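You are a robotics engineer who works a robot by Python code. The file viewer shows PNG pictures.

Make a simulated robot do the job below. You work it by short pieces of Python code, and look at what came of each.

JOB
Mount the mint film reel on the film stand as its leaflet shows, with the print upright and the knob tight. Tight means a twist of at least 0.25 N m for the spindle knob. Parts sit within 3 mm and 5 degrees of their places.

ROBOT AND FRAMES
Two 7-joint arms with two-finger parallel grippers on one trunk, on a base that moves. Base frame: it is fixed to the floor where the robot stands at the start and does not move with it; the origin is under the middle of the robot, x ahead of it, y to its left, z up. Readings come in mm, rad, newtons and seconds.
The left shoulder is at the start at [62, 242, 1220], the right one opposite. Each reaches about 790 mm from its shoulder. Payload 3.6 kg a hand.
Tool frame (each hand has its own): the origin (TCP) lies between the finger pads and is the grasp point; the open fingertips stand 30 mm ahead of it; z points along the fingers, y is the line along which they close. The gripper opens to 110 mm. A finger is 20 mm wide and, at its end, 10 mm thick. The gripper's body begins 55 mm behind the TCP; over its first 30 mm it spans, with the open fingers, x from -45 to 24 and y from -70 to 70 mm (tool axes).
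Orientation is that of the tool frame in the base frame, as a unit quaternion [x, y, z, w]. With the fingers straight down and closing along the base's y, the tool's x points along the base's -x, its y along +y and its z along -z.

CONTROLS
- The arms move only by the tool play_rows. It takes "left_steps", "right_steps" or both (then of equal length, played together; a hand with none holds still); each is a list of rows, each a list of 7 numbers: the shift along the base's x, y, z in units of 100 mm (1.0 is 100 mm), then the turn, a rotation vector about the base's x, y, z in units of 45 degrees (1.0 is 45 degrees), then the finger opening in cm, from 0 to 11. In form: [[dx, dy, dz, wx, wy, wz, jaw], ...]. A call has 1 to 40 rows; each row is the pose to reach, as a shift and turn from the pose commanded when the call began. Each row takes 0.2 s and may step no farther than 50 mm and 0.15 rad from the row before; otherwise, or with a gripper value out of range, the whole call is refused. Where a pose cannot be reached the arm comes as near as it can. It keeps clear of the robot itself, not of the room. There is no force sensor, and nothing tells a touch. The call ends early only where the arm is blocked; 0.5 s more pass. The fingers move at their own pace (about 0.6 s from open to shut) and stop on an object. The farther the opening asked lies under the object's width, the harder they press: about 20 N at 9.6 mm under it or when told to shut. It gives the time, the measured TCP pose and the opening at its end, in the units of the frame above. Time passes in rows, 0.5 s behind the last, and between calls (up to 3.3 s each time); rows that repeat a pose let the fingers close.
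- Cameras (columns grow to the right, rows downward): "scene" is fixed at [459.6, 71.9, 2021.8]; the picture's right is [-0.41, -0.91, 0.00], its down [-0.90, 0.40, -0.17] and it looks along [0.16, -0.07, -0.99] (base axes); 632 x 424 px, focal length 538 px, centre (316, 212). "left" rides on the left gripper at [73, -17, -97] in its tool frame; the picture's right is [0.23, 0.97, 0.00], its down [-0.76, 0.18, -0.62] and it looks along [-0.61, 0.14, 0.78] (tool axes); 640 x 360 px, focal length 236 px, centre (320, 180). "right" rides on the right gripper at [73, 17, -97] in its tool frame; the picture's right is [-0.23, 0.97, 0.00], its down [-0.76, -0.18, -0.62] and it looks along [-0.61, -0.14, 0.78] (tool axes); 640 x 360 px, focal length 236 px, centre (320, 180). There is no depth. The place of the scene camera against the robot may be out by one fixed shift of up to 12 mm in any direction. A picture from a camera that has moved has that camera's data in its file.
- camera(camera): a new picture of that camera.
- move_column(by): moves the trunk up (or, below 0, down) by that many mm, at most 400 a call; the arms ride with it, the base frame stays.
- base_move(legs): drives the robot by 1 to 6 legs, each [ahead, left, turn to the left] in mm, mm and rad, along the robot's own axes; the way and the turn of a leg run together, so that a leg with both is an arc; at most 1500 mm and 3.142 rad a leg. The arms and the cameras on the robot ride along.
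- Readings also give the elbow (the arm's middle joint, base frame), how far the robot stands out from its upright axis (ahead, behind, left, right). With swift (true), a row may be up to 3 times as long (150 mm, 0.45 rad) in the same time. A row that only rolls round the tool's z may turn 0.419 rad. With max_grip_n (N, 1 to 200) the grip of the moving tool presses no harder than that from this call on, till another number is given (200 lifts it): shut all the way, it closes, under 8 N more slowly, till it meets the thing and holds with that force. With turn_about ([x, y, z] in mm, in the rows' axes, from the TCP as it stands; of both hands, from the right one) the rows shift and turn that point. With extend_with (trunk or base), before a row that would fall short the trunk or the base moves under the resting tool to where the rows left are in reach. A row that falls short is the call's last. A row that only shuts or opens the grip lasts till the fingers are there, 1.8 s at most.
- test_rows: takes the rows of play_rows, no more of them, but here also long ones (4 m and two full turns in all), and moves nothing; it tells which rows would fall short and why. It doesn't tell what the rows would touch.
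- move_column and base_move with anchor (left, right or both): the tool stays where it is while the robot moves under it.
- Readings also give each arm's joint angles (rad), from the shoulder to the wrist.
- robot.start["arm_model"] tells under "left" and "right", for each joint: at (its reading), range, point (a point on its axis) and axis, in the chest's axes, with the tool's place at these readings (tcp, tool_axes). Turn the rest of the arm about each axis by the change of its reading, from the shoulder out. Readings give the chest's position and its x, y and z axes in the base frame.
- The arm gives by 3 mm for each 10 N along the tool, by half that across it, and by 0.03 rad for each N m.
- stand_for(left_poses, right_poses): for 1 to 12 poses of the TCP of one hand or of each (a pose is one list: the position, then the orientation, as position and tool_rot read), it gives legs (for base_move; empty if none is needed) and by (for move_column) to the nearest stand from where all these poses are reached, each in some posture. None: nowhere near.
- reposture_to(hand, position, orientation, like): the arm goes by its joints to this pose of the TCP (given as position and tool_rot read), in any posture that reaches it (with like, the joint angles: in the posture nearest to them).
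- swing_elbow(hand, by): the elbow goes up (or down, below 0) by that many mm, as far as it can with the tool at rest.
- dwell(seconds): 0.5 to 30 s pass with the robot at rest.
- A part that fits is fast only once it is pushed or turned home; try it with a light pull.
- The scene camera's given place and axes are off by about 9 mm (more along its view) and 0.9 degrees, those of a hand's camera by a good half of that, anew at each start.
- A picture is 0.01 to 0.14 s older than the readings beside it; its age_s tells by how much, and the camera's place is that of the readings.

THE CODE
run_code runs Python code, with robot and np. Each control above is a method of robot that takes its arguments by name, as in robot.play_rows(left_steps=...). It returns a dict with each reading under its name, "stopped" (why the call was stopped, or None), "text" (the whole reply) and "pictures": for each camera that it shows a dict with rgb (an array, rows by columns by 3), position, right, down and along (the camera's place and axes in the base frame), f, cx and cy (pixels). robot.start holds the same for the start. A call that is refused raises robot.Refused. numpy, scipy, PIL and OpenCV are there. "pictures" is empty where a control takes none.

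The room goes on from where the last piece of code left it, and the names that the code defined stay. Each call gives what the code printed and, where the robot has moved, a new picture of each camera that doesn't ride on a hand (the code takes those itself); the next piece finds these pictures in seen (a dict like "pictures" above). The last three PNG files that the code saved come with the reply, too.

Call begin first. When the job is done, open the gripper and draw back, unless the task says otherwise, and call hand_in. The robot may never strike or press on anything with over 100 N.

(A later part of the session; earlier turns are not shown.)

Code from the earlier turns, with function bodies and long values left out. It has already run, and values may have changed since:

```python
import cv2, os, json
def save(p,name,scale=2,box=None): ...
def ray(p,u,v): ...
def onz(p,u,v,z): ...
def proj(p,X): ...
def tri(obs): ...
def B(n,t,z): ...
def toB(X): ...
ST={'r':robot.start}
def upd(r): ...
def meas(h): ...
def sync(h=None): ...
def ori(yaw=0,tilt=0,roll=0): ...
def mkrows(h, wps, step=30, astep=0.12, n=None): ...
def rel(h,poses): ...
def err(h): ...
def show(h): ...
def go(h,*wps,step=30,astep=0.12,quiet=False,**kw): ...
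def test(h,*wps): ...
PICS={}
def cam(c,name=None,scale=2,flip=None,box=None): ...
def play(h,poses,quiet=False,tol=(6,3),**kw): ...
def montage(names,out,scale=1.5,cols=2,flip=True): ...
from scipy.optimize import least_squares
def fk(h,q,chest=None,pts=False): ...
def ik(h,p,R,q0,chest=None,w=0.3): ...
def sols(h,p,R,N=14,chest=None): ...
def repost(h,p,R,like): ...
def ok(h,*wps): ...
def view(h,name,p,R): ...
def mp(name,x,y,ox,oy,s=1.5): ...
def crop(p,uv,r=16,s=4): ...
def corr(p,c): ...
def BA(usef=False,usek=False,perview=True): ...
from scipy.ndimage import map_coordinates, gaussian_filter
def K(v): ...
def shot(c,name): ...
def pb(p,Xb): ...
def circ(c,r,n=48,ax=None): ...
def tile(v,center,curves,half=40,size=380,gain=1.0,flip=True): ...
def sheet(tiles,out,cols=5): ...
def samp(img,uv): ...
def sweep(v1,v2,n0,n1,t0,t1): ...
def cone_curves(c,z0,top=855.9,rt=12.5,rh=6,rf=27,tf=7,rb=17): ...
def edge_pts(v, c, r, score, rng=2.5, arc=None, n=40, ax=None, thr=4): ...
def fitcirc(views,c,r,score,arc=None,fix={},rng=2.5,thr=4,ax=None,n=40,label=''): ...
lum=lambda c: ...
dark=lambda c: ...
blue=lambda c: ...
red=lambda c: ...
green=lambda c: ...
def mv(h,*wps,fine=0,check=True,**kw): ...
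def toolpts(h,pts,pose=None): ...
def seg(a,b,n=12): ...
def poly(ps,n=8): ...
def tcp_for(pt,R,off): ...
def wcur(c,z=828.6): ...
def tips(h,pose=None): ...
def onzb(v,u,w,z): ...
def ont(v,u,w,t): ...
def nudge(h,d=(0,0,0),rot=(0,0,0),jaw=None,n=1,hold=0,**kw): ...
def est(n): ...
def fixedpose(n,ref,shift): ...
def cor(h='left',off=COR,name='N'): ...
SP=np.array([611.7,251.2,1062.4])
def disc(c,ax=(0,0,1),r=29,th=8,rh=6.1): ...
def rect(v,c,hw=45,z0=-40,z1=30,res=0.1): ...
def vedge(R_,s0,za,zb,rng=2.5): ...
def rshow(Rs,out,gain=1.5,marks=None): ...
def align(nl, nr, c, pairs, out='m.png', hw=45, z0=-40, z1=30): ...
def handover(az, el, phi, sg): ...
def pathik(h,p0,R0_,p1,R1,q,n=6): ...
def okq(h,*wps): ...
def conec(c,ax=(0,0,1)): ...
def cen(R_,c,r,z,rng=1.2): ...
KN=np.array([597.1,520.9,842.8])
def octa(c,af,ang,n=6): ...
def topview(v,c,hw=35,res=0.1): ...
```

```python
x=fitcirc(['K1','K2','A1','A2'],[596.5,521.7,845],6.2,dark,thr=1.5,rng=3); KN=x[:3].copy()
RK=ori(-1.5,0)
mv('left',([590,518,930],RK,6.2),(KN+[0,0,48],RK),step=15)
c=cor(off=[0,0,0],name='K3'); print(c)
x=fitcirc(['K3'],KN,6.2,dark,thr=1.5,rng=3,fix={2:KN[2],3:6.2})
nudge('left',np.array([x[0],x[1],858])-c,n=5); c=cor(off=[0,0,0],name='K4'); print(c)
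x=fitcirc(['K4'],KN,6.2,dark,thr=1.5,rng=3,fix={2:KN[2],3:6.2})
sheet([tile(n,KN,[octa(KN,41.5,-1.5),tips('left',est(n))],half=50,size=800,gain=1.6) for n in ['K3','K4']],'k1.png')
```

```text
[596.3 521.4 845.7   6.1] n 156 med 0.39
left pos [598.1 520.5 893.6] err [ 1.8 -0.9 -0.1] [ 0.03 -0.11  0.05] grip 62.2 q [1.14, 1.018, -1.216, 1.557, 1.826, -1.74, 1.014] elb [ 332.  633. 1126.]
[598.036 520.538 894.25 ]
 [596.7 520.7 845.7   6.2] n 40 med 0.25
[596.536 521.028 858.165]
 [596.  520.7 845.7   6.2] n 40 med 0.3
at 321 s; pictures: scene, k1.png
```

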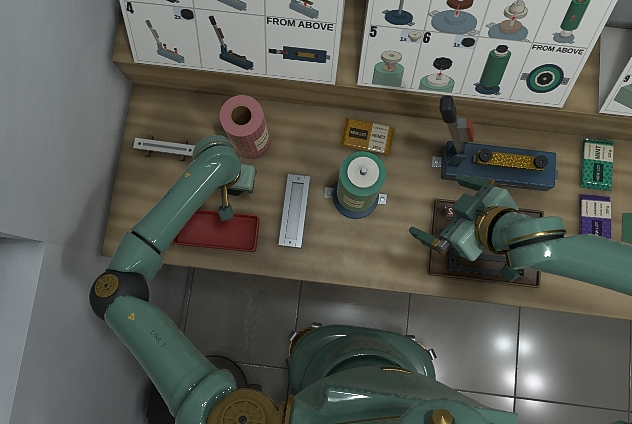

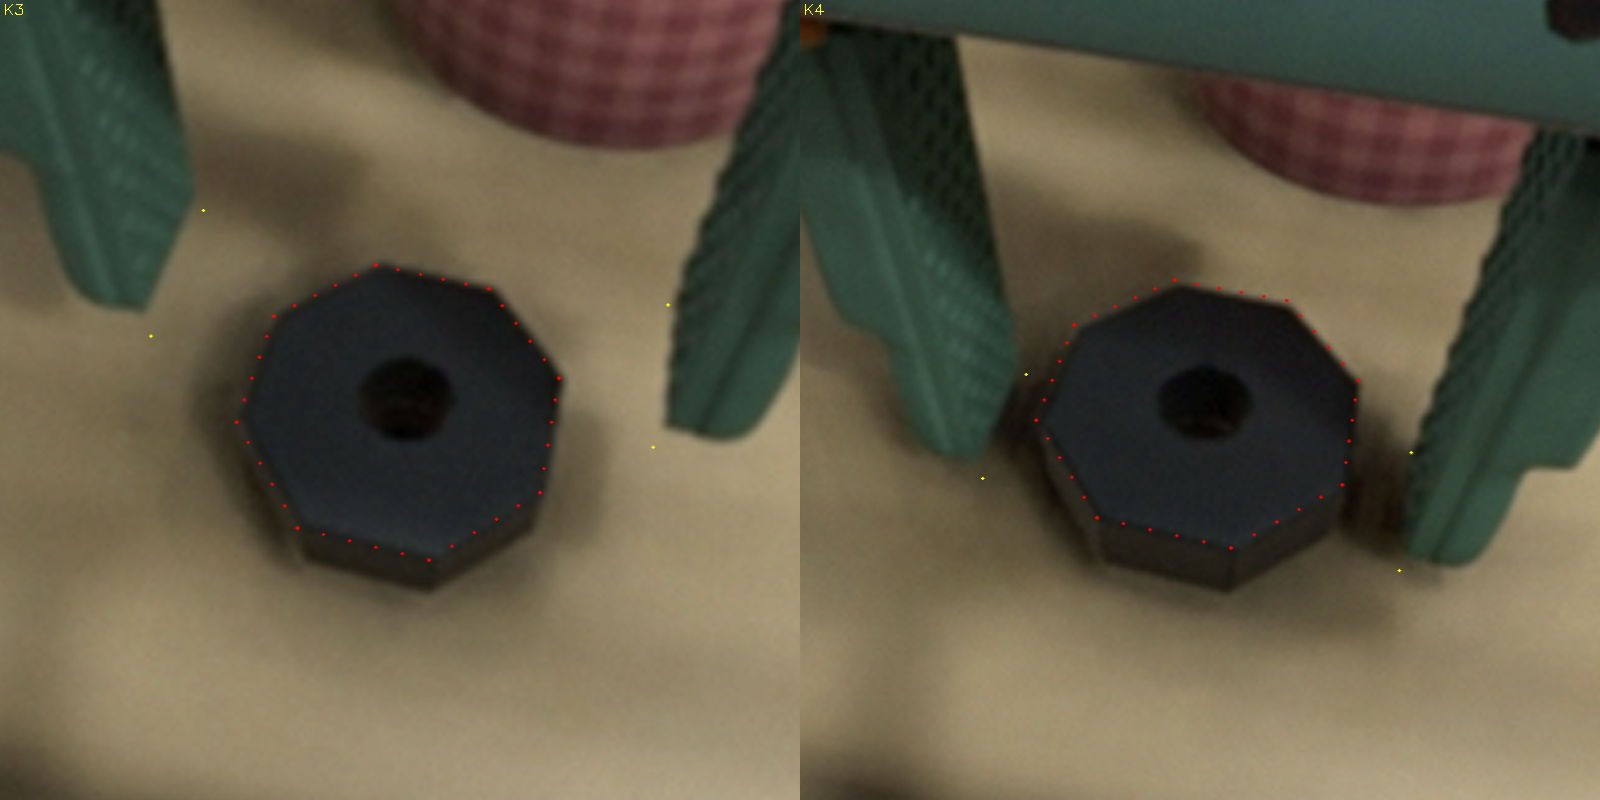

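```python
nudge('left',(-0.2,-0.2,0),jaw=0,hold=2,max_grip_n=18); print(ST['r']['left_grip_width'])
nudge('left',(0,0,30),n=4); shot('left','K5'); print(ST['r']['left_grip_width'])
mv('left',([590,510,1140],RK),([SP[0],SP[1],1135],ori(0,0)),step=20)
RO2=ori(50,48)
mv('right',([520,110,1075],RO2),([535,140,1062],RO2))
upd(robot.dwell(seconds=0.5))
c=cor(off=[0,0,0],name='K6'); shot('right','K6r'); print(c)
montage(['K6','K6r'],'k1.png')
rshow([rect('K6r',SP,hw=50,z0=-40,z1=70,res=0.12)],'k2.png',gain=1.5)
```

```text
44.6
44.6
left pos [ 613.   250.8 1137.5] err [ 1.3 -0.4  2.5] [ 0.09 -0.33  0.22] grip 44.6 q [1.84, 0.447, -1.436, 1.536, 2.482, -2.215, 1.899] elb [ 459.  491. 1267.]
right pos [ 535.1  141.1 1063.3] err [0.1 1.1 1.3] [-0.15 -0.25  0.09] grip 109.9 q [2.103, 0.489, -2.093, 2.276, 0.895, -0.819, 1.658] elb [ 440. -225. 1316.]
[ 612.368  252.251 1137.333]
at 331 s; pictures: scene, k1.png, k2.png
```

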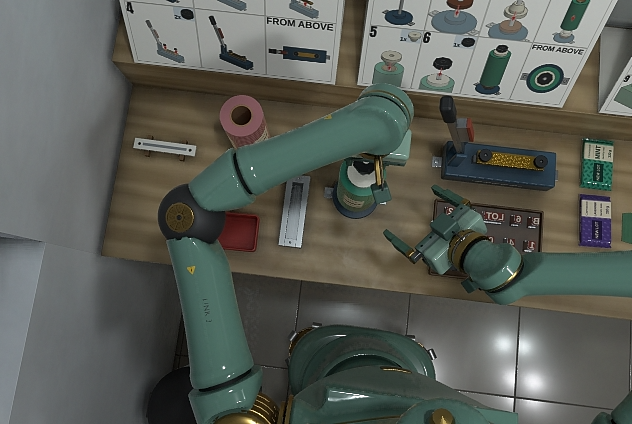

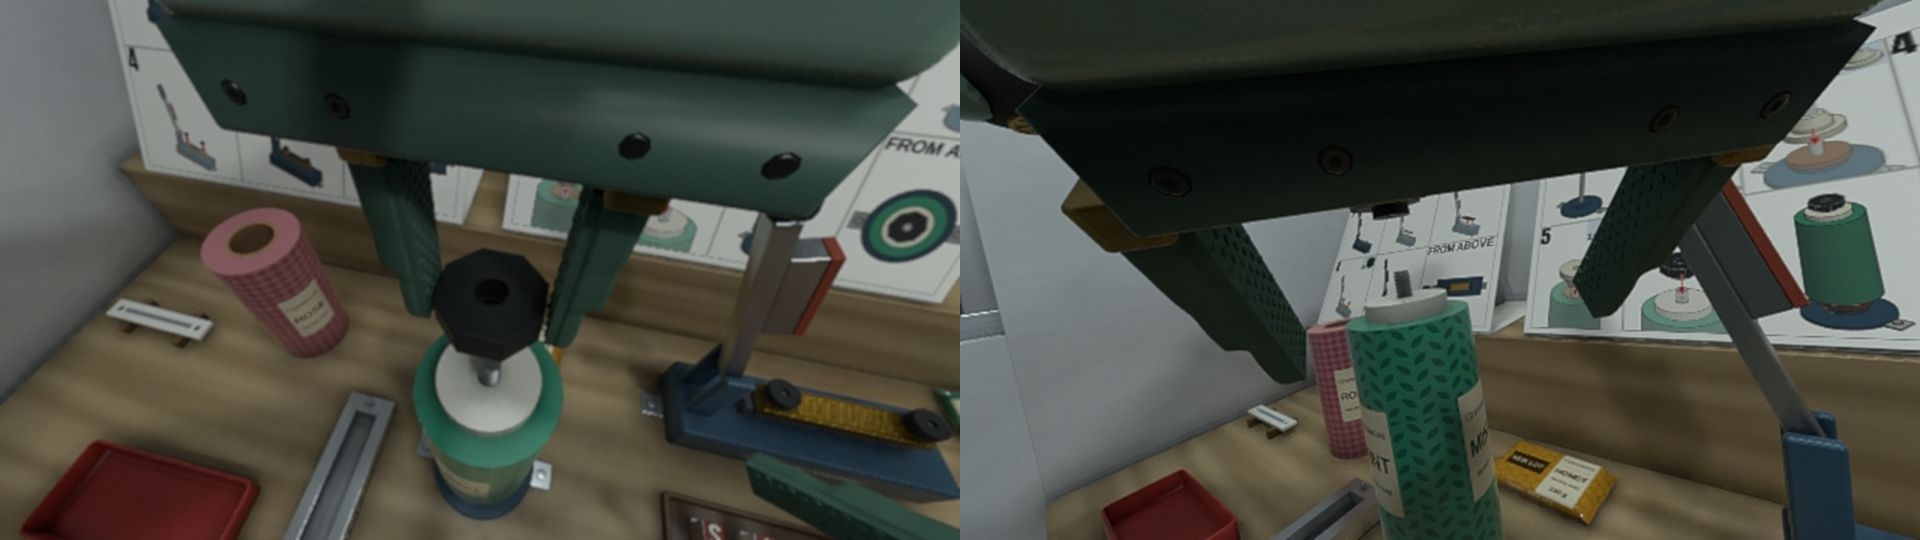

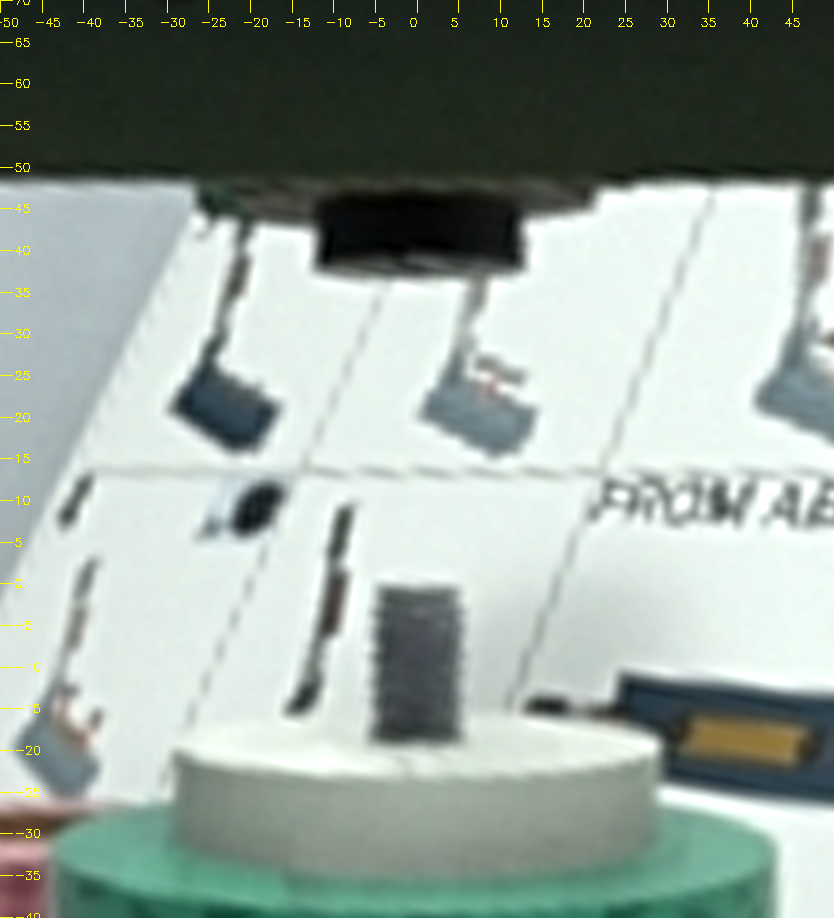

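```python
T=[]
for n in ['K4','K5','K6']:
    t_=toolpts('left',[[0,0,12.4]],est(n))[0]
    T.append(tile(n,t_,[],half=40,size=630,gain=2.2))
T2=[]
for n in ['K4','K5','K6']:
    t_=toolpts('left',[[0,0,12.4]],est(n))[0]
    T2.append(np.clip(topview(n,t_,31.5)*2.5,0,255).astype(np.uint8)[:630,:630])
sheet(T+T2,'k1.png',3)
```

```text
at 331 s; pictures: k1.png
```

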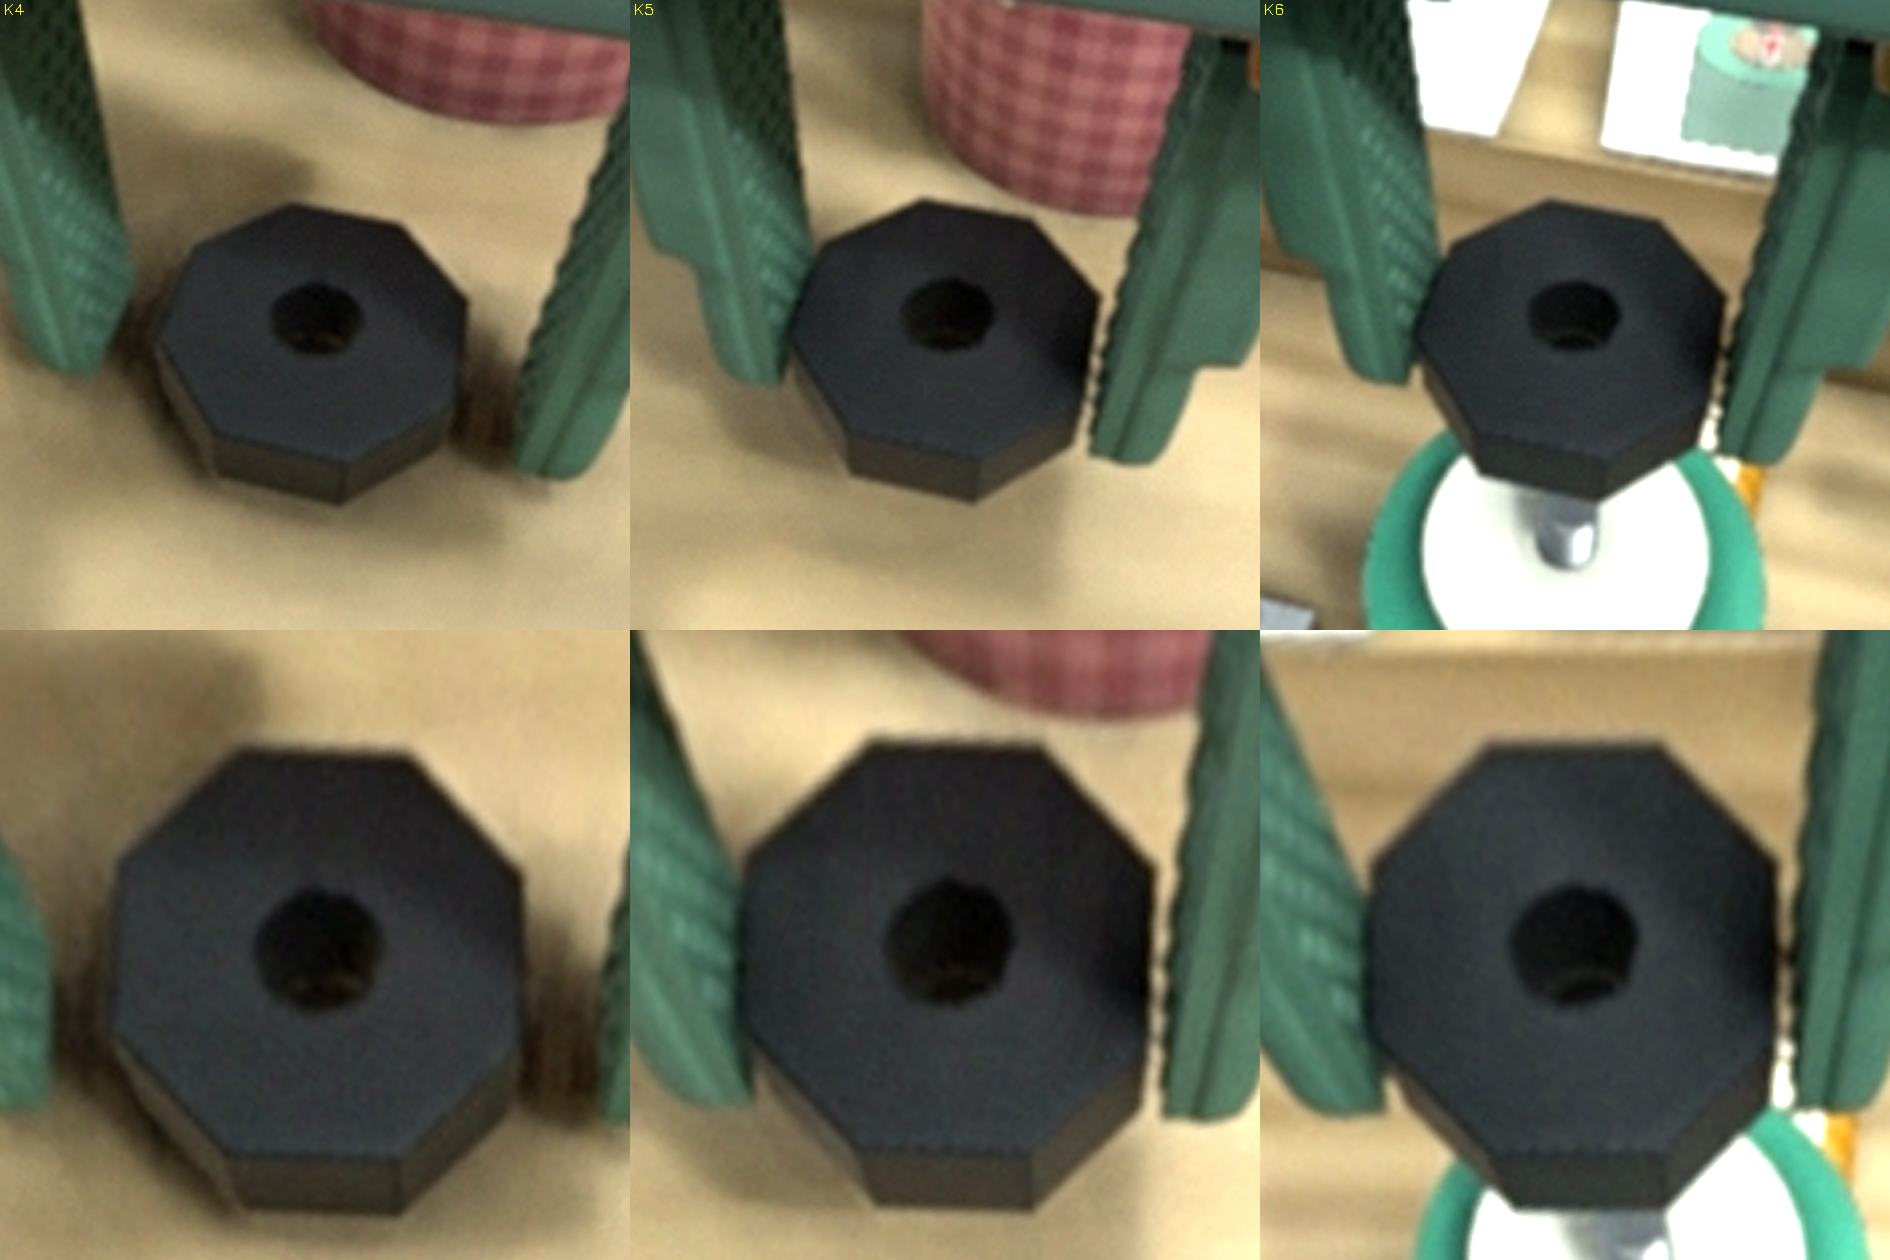

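```python
def roll(h,deg,dz=0,dxy=(0,0),jaw=None,rate=12,hold=0,**kw):
    n=max(1,int(np.ceil(abs(deg)/rate))); 
    return nudge(h,(dxy[0],dxy[1],dz),(0,0,deg),jaw=jaw,n=n,hold=hold,**kw)
def axis_tilt(n):
    return np.degrees(toB(est(n)[1].apply([0,0,-1]))[:2])
def yaw_of(n):
    v=toB(est(n)[1].apply([-1,0,0])); return np.degrees(np.arctan2(v[1],v[0]))
nudge('left',(SP[0]-c[0],SP[1]-c[1],1107-c[2]),n=4)
Rs=[]
for i,dg in enumerate([50,-90,-90,-90]):
    roll('left',dg,rate=8); c=cor(off=[0,0,36],name='K7_%d'%i); shot('right','K7r_%d'%i)
    R_=rect('K7r_%d'%i,SP,hw=35,z0=-25,z1=40,res=0.15); Rs.append(R_)
    print(round(yaw_of('K7_%d'%i),1),c.round(1),axis_tilt('K7_%d'%i).round(2),ST['r']['left_joint angles'])
    cen(R_,0,12.4,(9.5,13),rng=3); cen(R_,0,5.5,(-15,-4),rng=2)
rshow(Rs,'k2.png',gain=1.5)
```

```text
50.1 [ 612.9  250.8 1070.3] [ 0.09 -0.07] [1.92, 0.459, -1.635, 1.562, 2.419, -1.969, 2.618]
  -11.29 13.63 -> c 1.17 w 24.93
  -5.27 5.16 -> c -0.05 w 10.43
-39.6 [ 611.2  251.2 1071.4] [0.21 0.2 ] [1.665, 0.438, -1.286, 1.566, 2.414, -2.334, 1.293]
  -11.62 13.46 -> c 0.92 w 25.08
  -5.17 5.19 -> c 0.01 w 10.36
-129.7 [ 612.7  250.6 1070. ] [0.26 0.08] [1.618, 0.421, -1.22, 1.56, 2.431, -2.424, -0.22]
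  -11.44 13.74 -> c 1.15 w 25.18
  -5.11 5.20 -> c 0.05 w 10.32
140.3 [ 612.5  250.8 1071.3] [ 0.23 -0.09] [1.625, 0.421, -1.225, 1.557, 2.438, -2.428, -1.789]
  -12.04 12.88 -> c 0.42 w 24.92
  -5.04 5.28 -> c 0.12 w 10.33
at 343 s; pictures: scene, k2.png
```

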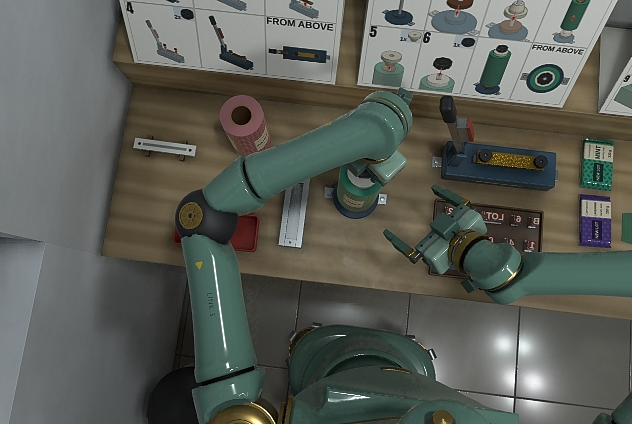

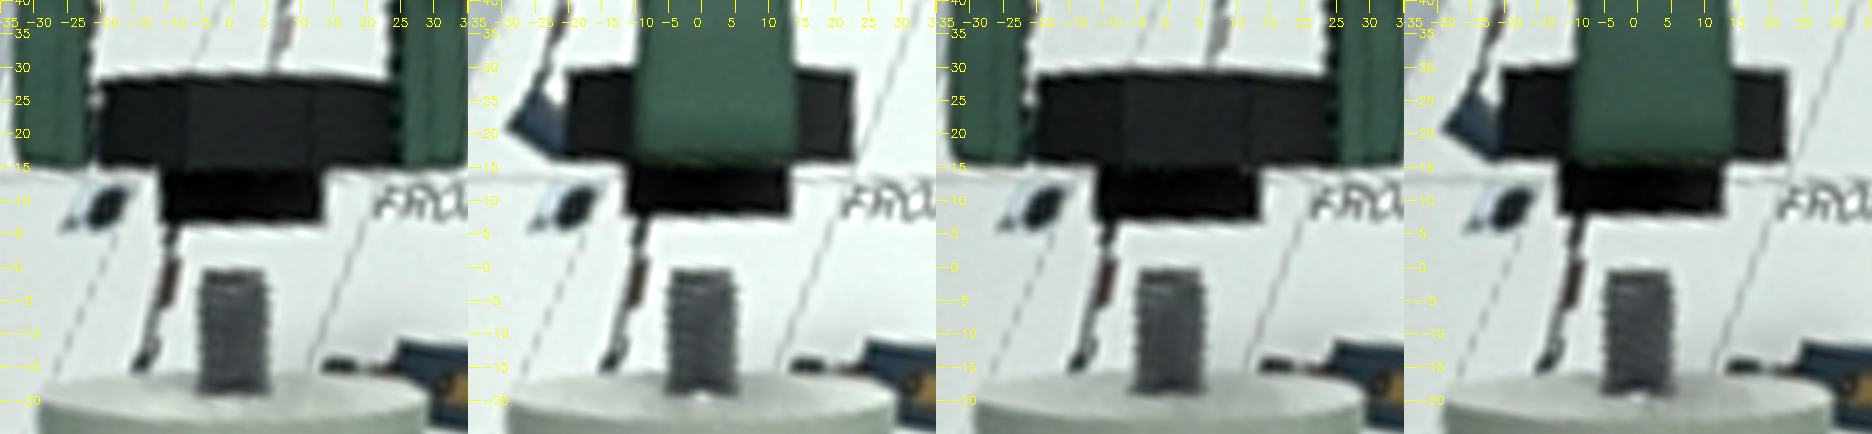

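```python
TT=[]
for n in ['K7_0','K7_1','K7_2','K7_3']:
    t_=toolpts('left',[[0,0,13]],est(n))[0]
    k=fitcirc([n],t_,6.2,dark,thr=1,rng=3,fix={2:t_[2],3:6.2},label='hole')
    f=fitcirc([n],[SP[0],SP[1],1044],29,lambda c:c[...,0],thr=4,rng=2,fix={2:1044,3:29},arc='near',label='flange',n=80)
    yv=toB(est(n)[1].apply([0,1,0])); print('  lateral knob-flange %.2f'%((k[:3]-f[:3])@yv),yv.round(2))
    TT.append(tile(n,t_-[0,0,25],[circ(k[:3],6.2,12),circ(f[:3],29)],half=50,size=470,gain=1.3))
sheet(TT,'k1.png')
```

```text
hole [ 613.   251.6 1093.3    6.2] n 40 med 0.42
flange [ 611.6  252.3 1044.    29. ] n 32 med 0.18
  lateral knob-flange -1.46 [-0.77  0.64  0.  ]
hole [ 612.4  251.1 1094.4    6.2] n 36 med 0.46
flange [ 612.4  251.8 1044.    29. ] n 30 med 0.26
  lateral knob-flange -0.75 [ 0.64  0.77 -0.  ]
hole [ 613.7  250.7 1093.     6.2] n 40 med 0.23
flange [ 611.9  250.6 1044.    29. ] n 28 med 0.22
  lateral knob-flange 1.19 [ 0.77 -0.64 -0.  ]
hole [ 611.8  250.8 1094.3    6.2] n 30 med 0.4
flange [ 610.8  251.9 1044.    29. ] n 26 med 0.21
  lateral knob-flange 0.28 [-0.64 -0.77  0.  ]
at 343 s; pictures: k1.png
```

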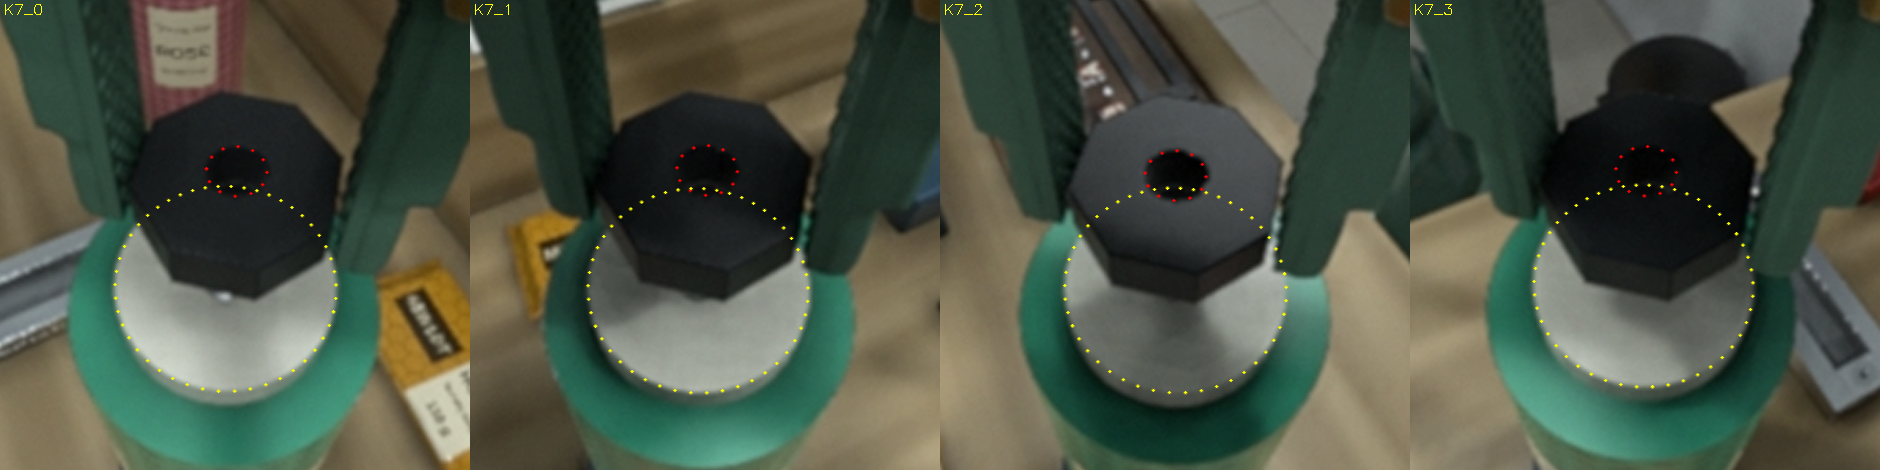

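```python
def hedge(R_,z0,sa,sb,rng=3,sign=1):
    im,s,z,u,D=R_; m=np.zeros(len(s),bool)
    for a_,b_ in zip(np.atleast_1d(sa),np.atleast_1d(sb)): m|=(s>=a_)&(s<=b_)
    f=gaussian_filter(im[:,m].astype(float).mean((1,2)),3); g=sign*np.gradient(f); k=np.where(abs(z-z0)<=rng)[0]; j=k[np.argmax(g[k])]
    w=k[(abs(k-j)<=10)]; ww=np.maximum(g[w]-0.6*g[j],0); return float((z[w]*ww).sum()/ww.sum())
def knobz(guess,name='KR',rng=3.5):
    shot('right',name); R_=rect(name,SP,hw=35,z0=-30,z1=35,res=0.1)
    return hedge(R_,guess,[-11,7.5],[-7.5,11],rng),R_
roll('left',140,rate=10); roll('left',135,dxy=(-0.55,0.9),rate=10)
zb,R_=knobz(7); print(zb,ST['r']['left_joint angles']); cen(R_,0,12.4,(zb+2,zb+6),rng=3); cen(R_,0,5.3,(-15,-4),rng=2)
Rs=[R_]
for dz in [5,2.5,1.5,1.5]:
    nudge('left',(0,0,-dz),n=2); zb,R_=knobz(zb-dz*0.7); print(dz,round(zb,2),toB(meas('left')[0]).round(1)); cen(R_,0,12.4,(zb+2,zb+6),rng=3); Rs.append(R_)
rshow([Rs[1],Rs[-1]],'k2.png',gain=1.5)
```

```text
5.898299501017674 [2.238, 0.374, -2.105, 1.576, 2.543, -1.538, 2.403]
  -12.87 12.16 -> c -0.36 w 25.03
  -5.34 4.96 -> c -0.19 w 10.30
5 0.47 [ 611.2  250.8 1100.1]
  -13.27 11.79 -> c -0.74 w 25.06
2.5 -1.8 [ 610.9  251.1 1098.2]
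  -12.73 12.30 -> c -0.21 w 25.03
1.5 -3.17 [ 609.6  251.  1095.9]
  -12.68 12.32 -> c -0.18 w 25.00
1.5 -4.39 [ 610.2  251.7 1095.1]
  -12.67 12.23 -> c -0.22 w 24.90
at 352 s; pictures: scene, k2.png
```

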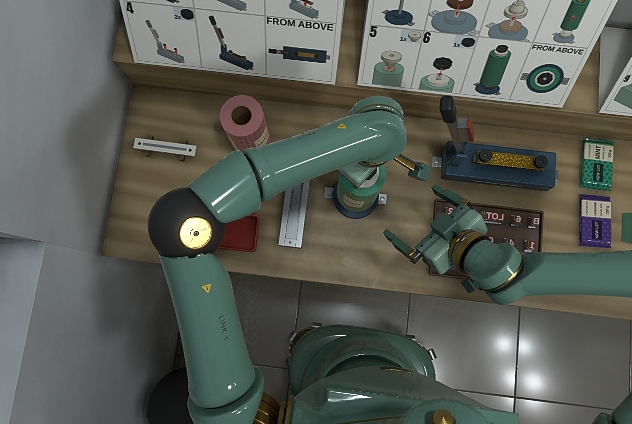

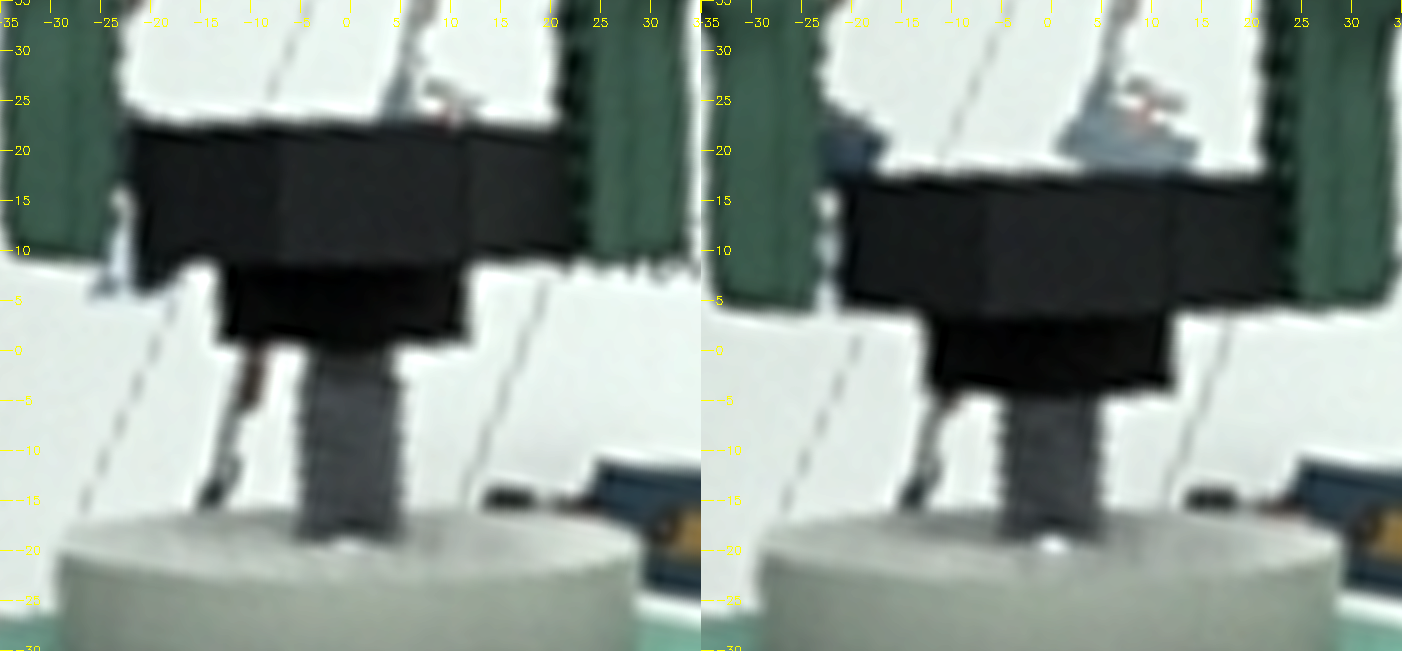

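```python
for i in range(6):
    z_=zb; nudge('left',(0,0,-1.3),n=1); zb,R_=knobz(zb-0.7,rng=2); print(round(zb,2),round(zb-z_,2),toB(meas('left')[0]).round(1))
    if zb-z_>-0.45: break
rshow([R_],'k2.png',gain=1.5)
```

```text
-5.42 -1.03 [ 610.9  250.6 1094.2]
-6.82 -1.4 [ 611.   252.  1094.6]
-8.24 -1.41 [ 609.9  252.7 1091.4]
-9.36 -1.13 [ 610.3  251.3 1090.3]
-11.84 -2.47 [ 610.7  251.2 1087.9]
-12.35 -0.51 [ 610.6  251.1 1087.9]
at 355 s; pictures: scene, k2.png
```

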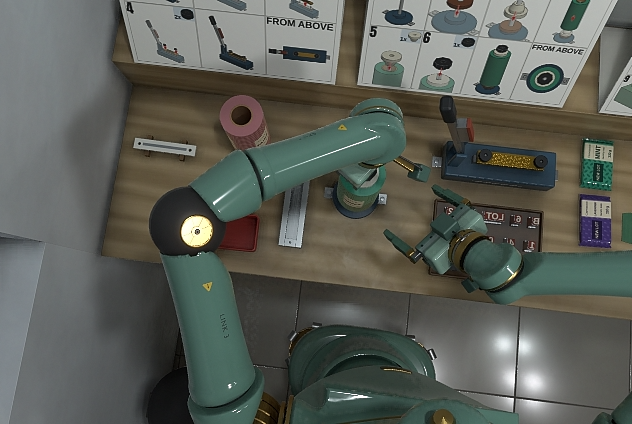

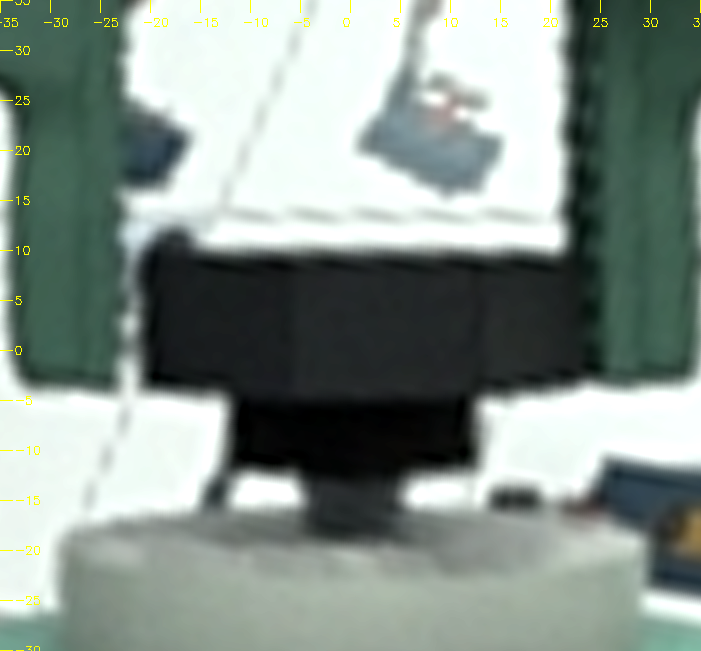

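```python
def knobz(guess,name='KR',rng=2):
    # height of the knob's underside (collar), from the head's top edge and the collar's lower edge
    shot('right',name); R_=rect(name,SP,hw=35,z0=-30,z1=35,res=0.1)
    return hedge(R_,guess,[-11,7.5],[-7.5,11],rng),R_
def ktop(R_,guess,rng=2.5): return hedge(R_,guess,[-12],[12],rng,sign=-1)
print(ktop(R_,9.5))
for i in range(2):
    z_=zb; nudge('left',(0,0,-1.2),n=1); zb,R_=knobz(zb-0.5,rng=1.5); print(round(zb,2),round(zb-z_,2),ktop(R_,zb+22),toB(meas('left')[0]).round(1))
    if zb-z_>-0.4: break
rshow([R_],'k2.png',gain=1.5)
```

```text
10.086364028435671
-12.39 -0.04 10.055345278750194 [ 610.6  251.1 1087.9]
at 355 s; pictures: scene, k2.png
```

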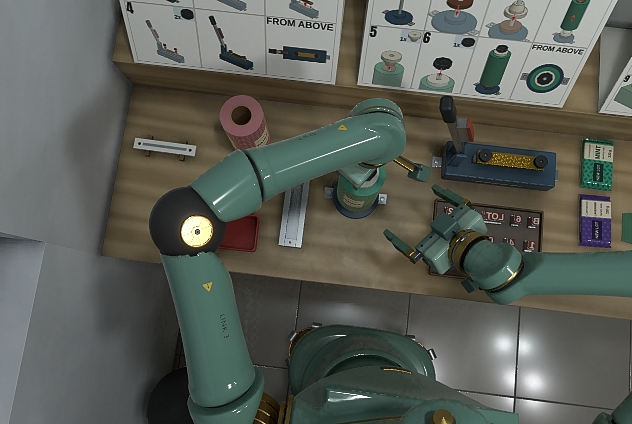

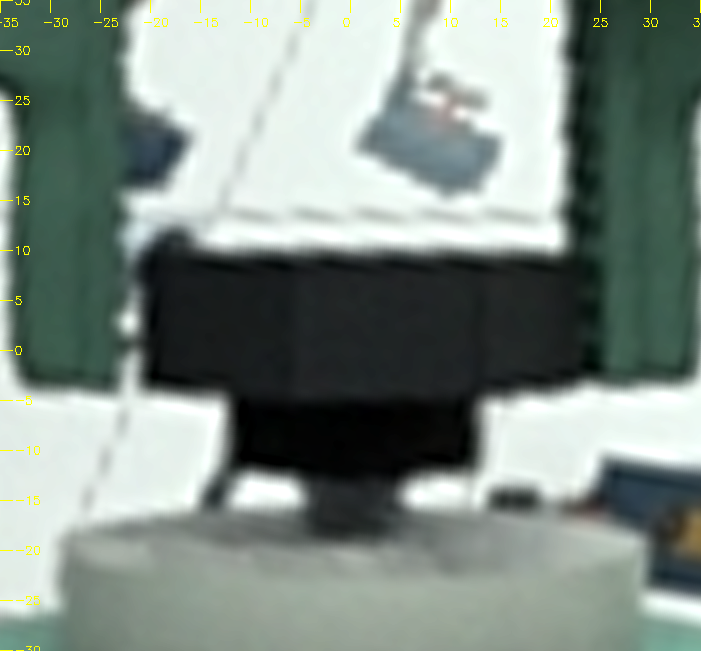

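```python
def octang(n,zoff=13):
    # angle of the knob's flats (bench frame, mod 45) from the left camera
    t_=toolpts('left',[[0,0,zoff]],est(n))[0]; p=K(n); best=[]
    if '_g' not in PICS[n]: PICS[n]['_g']=gaussian_filter(PICS[n]['rgb'].astype(float),(0.6,0.6,0))
    yw=yaw_of(n); A=np.radians(yw+np.arange(-66,67,1.5)); rr=np.arange(17,26,0.1); pts=[]
    for t in A:
        X=t_+np.outer(rr,[np.cos(t),np.sin(t),0]); v=samp(PICS[n]['_g'],pb(p,X)).mean(-1); g=np.gradient(gaussian_filter(v,3)); j=np.argmax(g)
        if 0<j<len(rr)-1: pts.append((rr[j]*np.cos(t),rr[j]*np.sin(t)))
    pts=np.array(pts)
    def f(x):
        q=pts-x[:2]; th=np.arctan2(q[:,1],q[:,0]); dd=(th-x[2]+np.pi/8)%(np.pi/4)-np.pi/8
        return np.r_[np.hypot(*q.T)*np.cos(dd)-x[3],0.5*(x[3]-20.7)]
    s=min([least_squares(f,[0,0,np.radians(yw+o),20.7],loss='cauchy',f_scale=.3) for o in (-15,0,15)],key=lambda s:s.cost)
    return (np.degrees(s.x[2])-yw+22.5)%45-22.5
shot('left','KL'); ycmd=yaw_of('KL'); print(ycmd,octang('KL'))
def status(tag=''):
    global zb,R_
    shot('left','KL'); zb,R_=knobz(zb-0.3,rng=1.5); lag=(yaw_of('KL')-ycmd+180)%360-180
    print(tag,'cmd %.1f lag %.2f slip %.1f zb %.2f'%(ycmd,lag,octang('KL'),zb),toolpts('left',[[0,0,30]],est('KL'))[0].round(1),'g',ST['r']['left_grip_width'],'q7',ST['r']['left_joint angles'][6]); return lag
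Rs=[]
for i in range(3):
    roll('left',-45,dz=-0.1,rate=9); ycmd-=45; lag=status(); Rs.append(R_)
    if lag>1.5: break
rshow(Rs[-2:],'k2.png',gain=1.5)
```

```text
55.114872188269906 0.7028888534314817
 cmd 10.1 lag 0.20 slip 0.6 zb -12.63 [ 611.1  250.7 1057.8] g 44.7 q7 1.74
 cmd -34.9 lag 0.31 slip 0.3 zb -12.91 [ 611.2  251.6 1057.1] g 44.7 q7 1.059
 cmd -79.9 lag 0.37 slip 2.0 zb -13.17 [ 611.3  250.8 1057.7] g 44.7 q7 0.37
at 359 s; pictures: scene, k2.png
```

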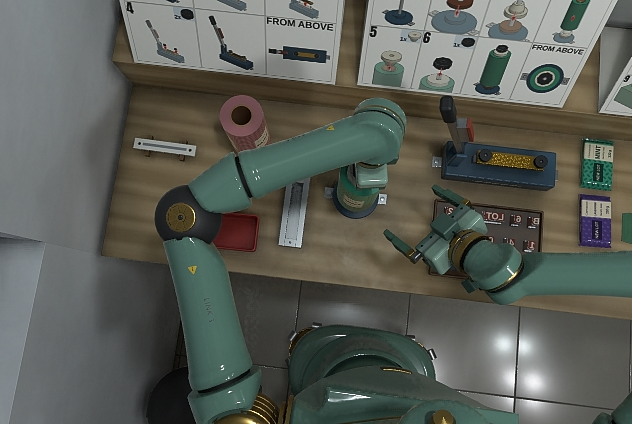

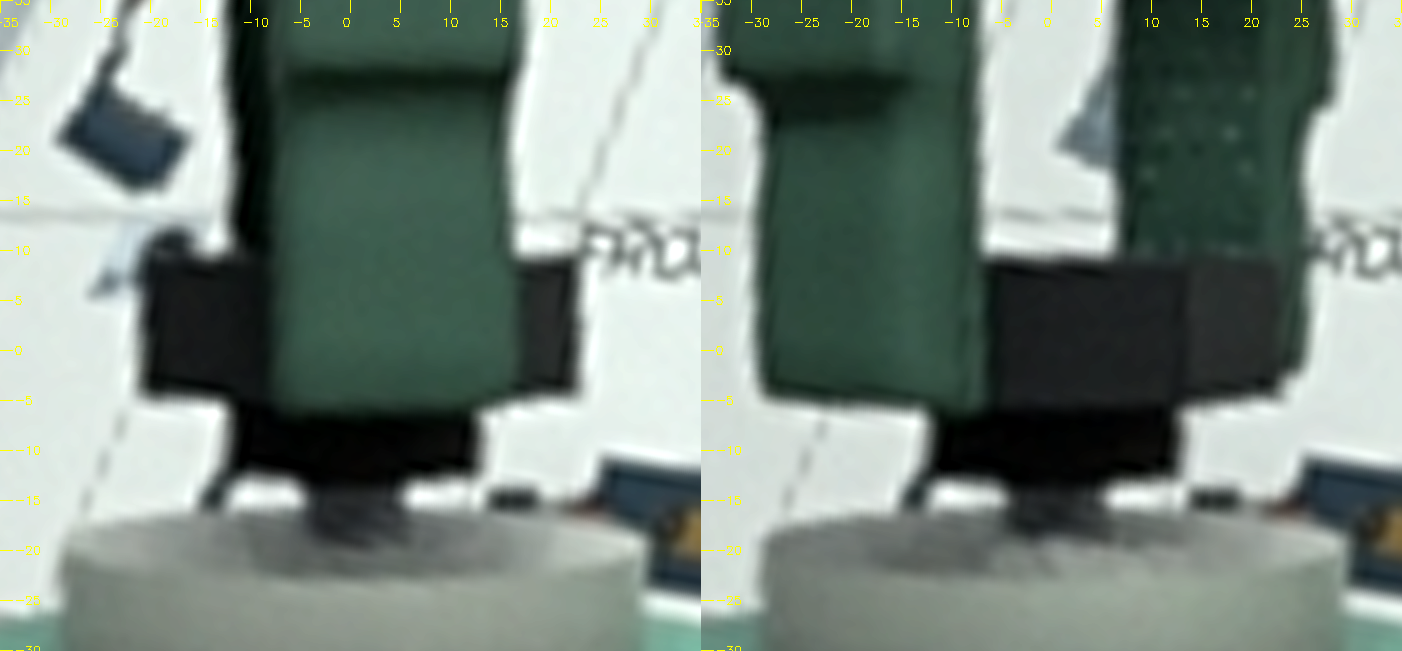

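```python
for i in range(4):
    if ST['r']['left_joint angles'][6]<-2.1: break
    roll('left',-45,dz=-0.1,rate=9); ycmd-=45; lag=status()
    if lag>1.5: break
def regrip(back=315,F=18):
    global ycmd
    nudge('left',jaw=6.0,hold=1); status('open')
    roll('left',back/2,rate=14); roll('left',back/2,rate=14); ycmd+=back
    cs=[]
    c=cor(off=[0,0,30],name='KL'); print('  before close',c.round(1),'lag %.2f'%((yaw_of('KL')-ycmd+180)%360-180))
    tz=SP[2]+zb+8-0.2  # fingertips level with the head's underside
    dd=np.clip(0.6*(np.array([SP[0]-0.3,SP[1],tz])-c),-1.5,1.5)
    nudge('left',dd,jaw=0,hold=2,max_grip_n=F); return status('closed')
regrip()
rshow([R_],'k2.png',gain=1.5)
```

```text
cmd -124.9 lag 0.11 slip -0.3 zb -13.25 [ 611.1  251.2 1056.9] g 44.7 q7 -0.305
 cmd -169.9 lag 0.16 slip 2.2 zb -13.52 [ 611.8  250.5 1057. ] g 44.7 q7 -0.979
 cmd -214.9 lag 0.09 slip 0.7 zb -13.69 [ 611.1  250.8 1057.6] g 44.7 q7 -1.688
 cmd -259.9 lag 0.21 slip 1.2 zb -13.86 [ 611.2  250.3 1056.8] g 44.7 q7 -2.44
open cmd -259.9 lag 0.20 slip 1.3 zb -13.22 [ 611.2  251.6 1055.3] g 59.6 q7 -2.442
  before close [ 610.7  251.  1056.3] lag 0.53
closed cmd 55.1 lag 0.01 slip 1.1 zb -13.18 [ 611.6  252.4 1057.3] g 44.6 q7 2.379
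at 372 s; pictures: scene, k2.png
```

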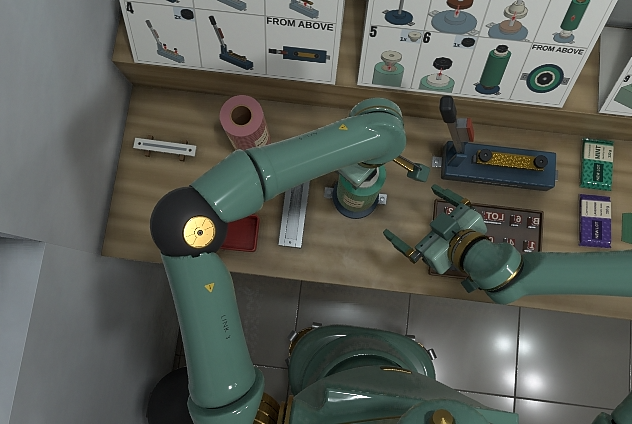

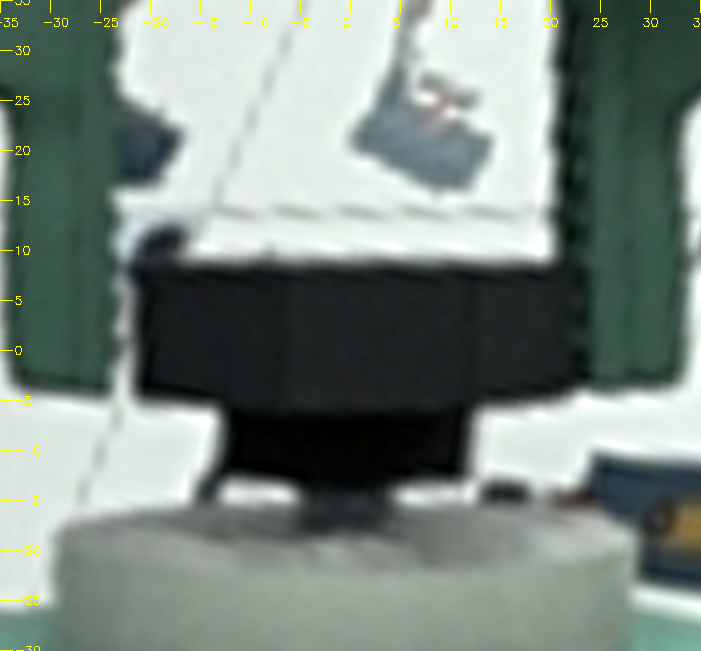

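```python
def knobz(guess,name='KR',rng=2):
    shot('right',name); p=PICS[name]
    for k in ['position','right','down','along']: p[k]=PICS['K7r_0'][k]
    R_=rect(name,SP,hw=35,z0=-30,z1=35,res=0.1)
    return hedge(R_,guess,[-11,7.5],[-7.5,11],rng),R_
zb=-13.8; status()
def stroke(n=7,step=45):
    global ycmd
    for i in range(n):
        if ST['r']['left_joint angles'][6]<-2.85+np.radians(step): return 'end'
        roll('left',-step,dz=-0.22*step/45,rate=9); ycmd-=step; lag=status()
        if lag>0.9 or abs(octang('KL'))>6: return 'tight'
    return 'end'
res=stroke(); print(res)
if res=='end': regrip()
rshow([R_],'k2.png',gain=1.5)
```

```text
cmd 55.1 lag 0.01 slip 1.1 zb -13.77 [ 611.6  252.4 1057.3] g 44.6 q7 2.379
 cmd 10.1 lag 0.11 slip 0.8 zb -13.74 [ 612.9  251.3 1057.2] g 44.6 q7 1.721
 cmd -34.9 lag -0.10 slip 0.8 zb -14.40 [ 612.2  249.9 1057.1] g 44.6 q7 1.035
 cmd -79.9 lag -0.07 slip 1.7 zb -14.59 [ 611.1  249.4 1056.1] g 44.6 q7 0.347
 cmd -124.9 lag 0.25 slip -4.9 zb -15.10 [ 610.5  249.2 1056.4] g 44.6 q7 -0.337
 cmd -169.9 lag 0.00 slip 0.1 zb -15.63 [ 608.8  250.8 1056.4] g 44.6 q7 -0.998
 cmd -214.9 lag 0.11 slip 0.6 zb -15.91 [ 610.   252.2 1055.4] g 44.6 q7 -1.695
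 cmd -259.9 lag 0.23 slip 0.7 zb -15.76 [ 611.3  252.4 1055.6] g 44.6 q7 -2.457
end
open cmd -259.9 lag 0.17 slip 0.9 zb -15.90 [ 612.1  252.9 1054.4] g 59.9 q7 -2.461
  before close [ 611.   252.5 1055.8] lag 0.25
closed cmd 55.1 lag 0.13 slip 1.1 zb -15.86 [ 612.1  252.5 1053.7] g 44.9 q7 2.367
at 389 s; pictures: scene, k2.png
```

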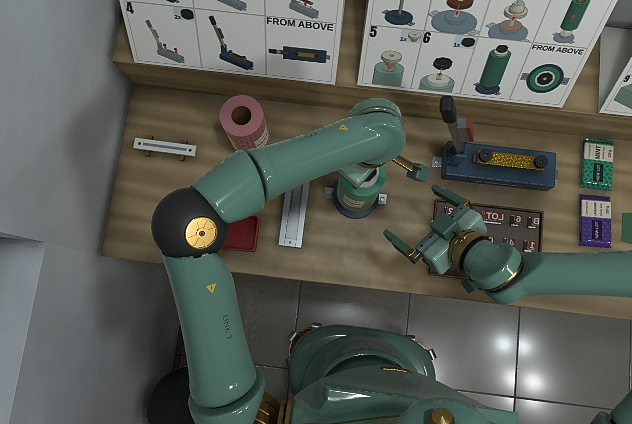

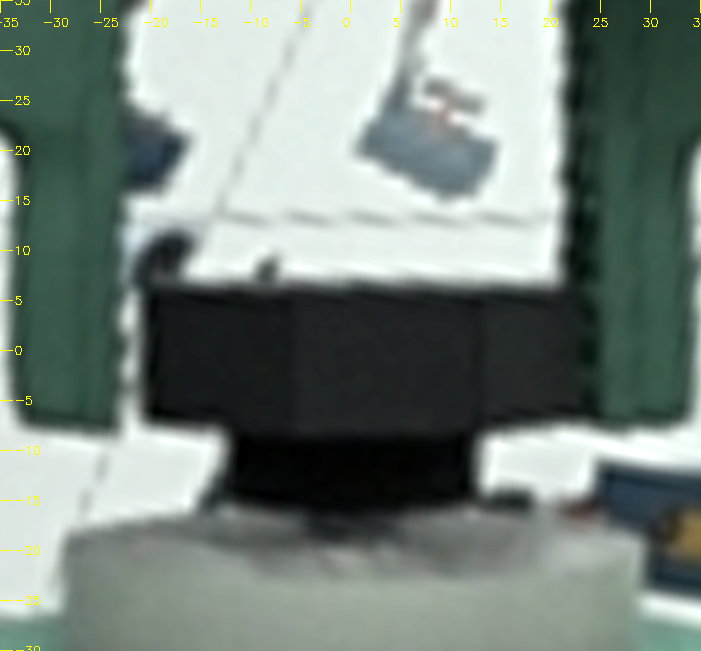

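```python
def regrip(back=315,F=18,dxy=(0,0)):
    global ycmd
    nudge('left',jaw=6.0,hold=1); status('open')
    roll('left',back/2,rate=14); roll('left',back/2,rate=14); ycmd+=back
    nudge('left',(dxy[0],dxy[1],0),jaw=0,hold=2,max_grip_n=F); return status('closed')
def stroke(n=7,step=45):
    global ycmd
    for i in range(n):
        if ST['r']['left_joint angles'][6]<-2.85+np.radians(step): return 'end'
        roll('left',-step,dz=-0.24*step/45,rate=9); ycmd-=step; lag=status()
        if lag>0.7 or abs(octang('KL'))>7: return 'tight'
    return 'end'
res=stroke(); print(res)
rshow([R_],'k2.png',gain=1.5)
```

```text
cmd 10.1 lag 0.19 slip 0.9 zb -15.91 [ 612.1  251.2 1054.2] g 44.7 q7 1.712
 cmd -34.9 lag -0.12 slip 0.4 zb -15.93 [ 611.7  250.2 1053.8] g 44.7 q7 1.035
 cmd -79.9 lag -0.17 slip 2.2 zb -16.44 [ 611.9  249.7 1052.9] g 44.7 q7 0.347
 cmd -124.9 lag -0.27 slip -1.1 zb -16.89 [ 609.4  249.9 1053.6] g 44.7 q7 -0.344
 cmd -169.9 lag -0.01 slip 1.8 zb -17.16 [ 609.9  250.5 1053.3] g 44.7 q7 -1.016
 cmd -214.9 lag -0.03 slip 1.2 zb -17.94 [ 609.1  252.4 1053.4] g 44.7 q7 -1.686
 cmd -259.9 lag 0.08 slip 1.9 zb -17.48 [ 611.2  251.6 1052.6] g 44.6 q7 -2.452
end
at 398 s; pictures: scene, k2.png
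```

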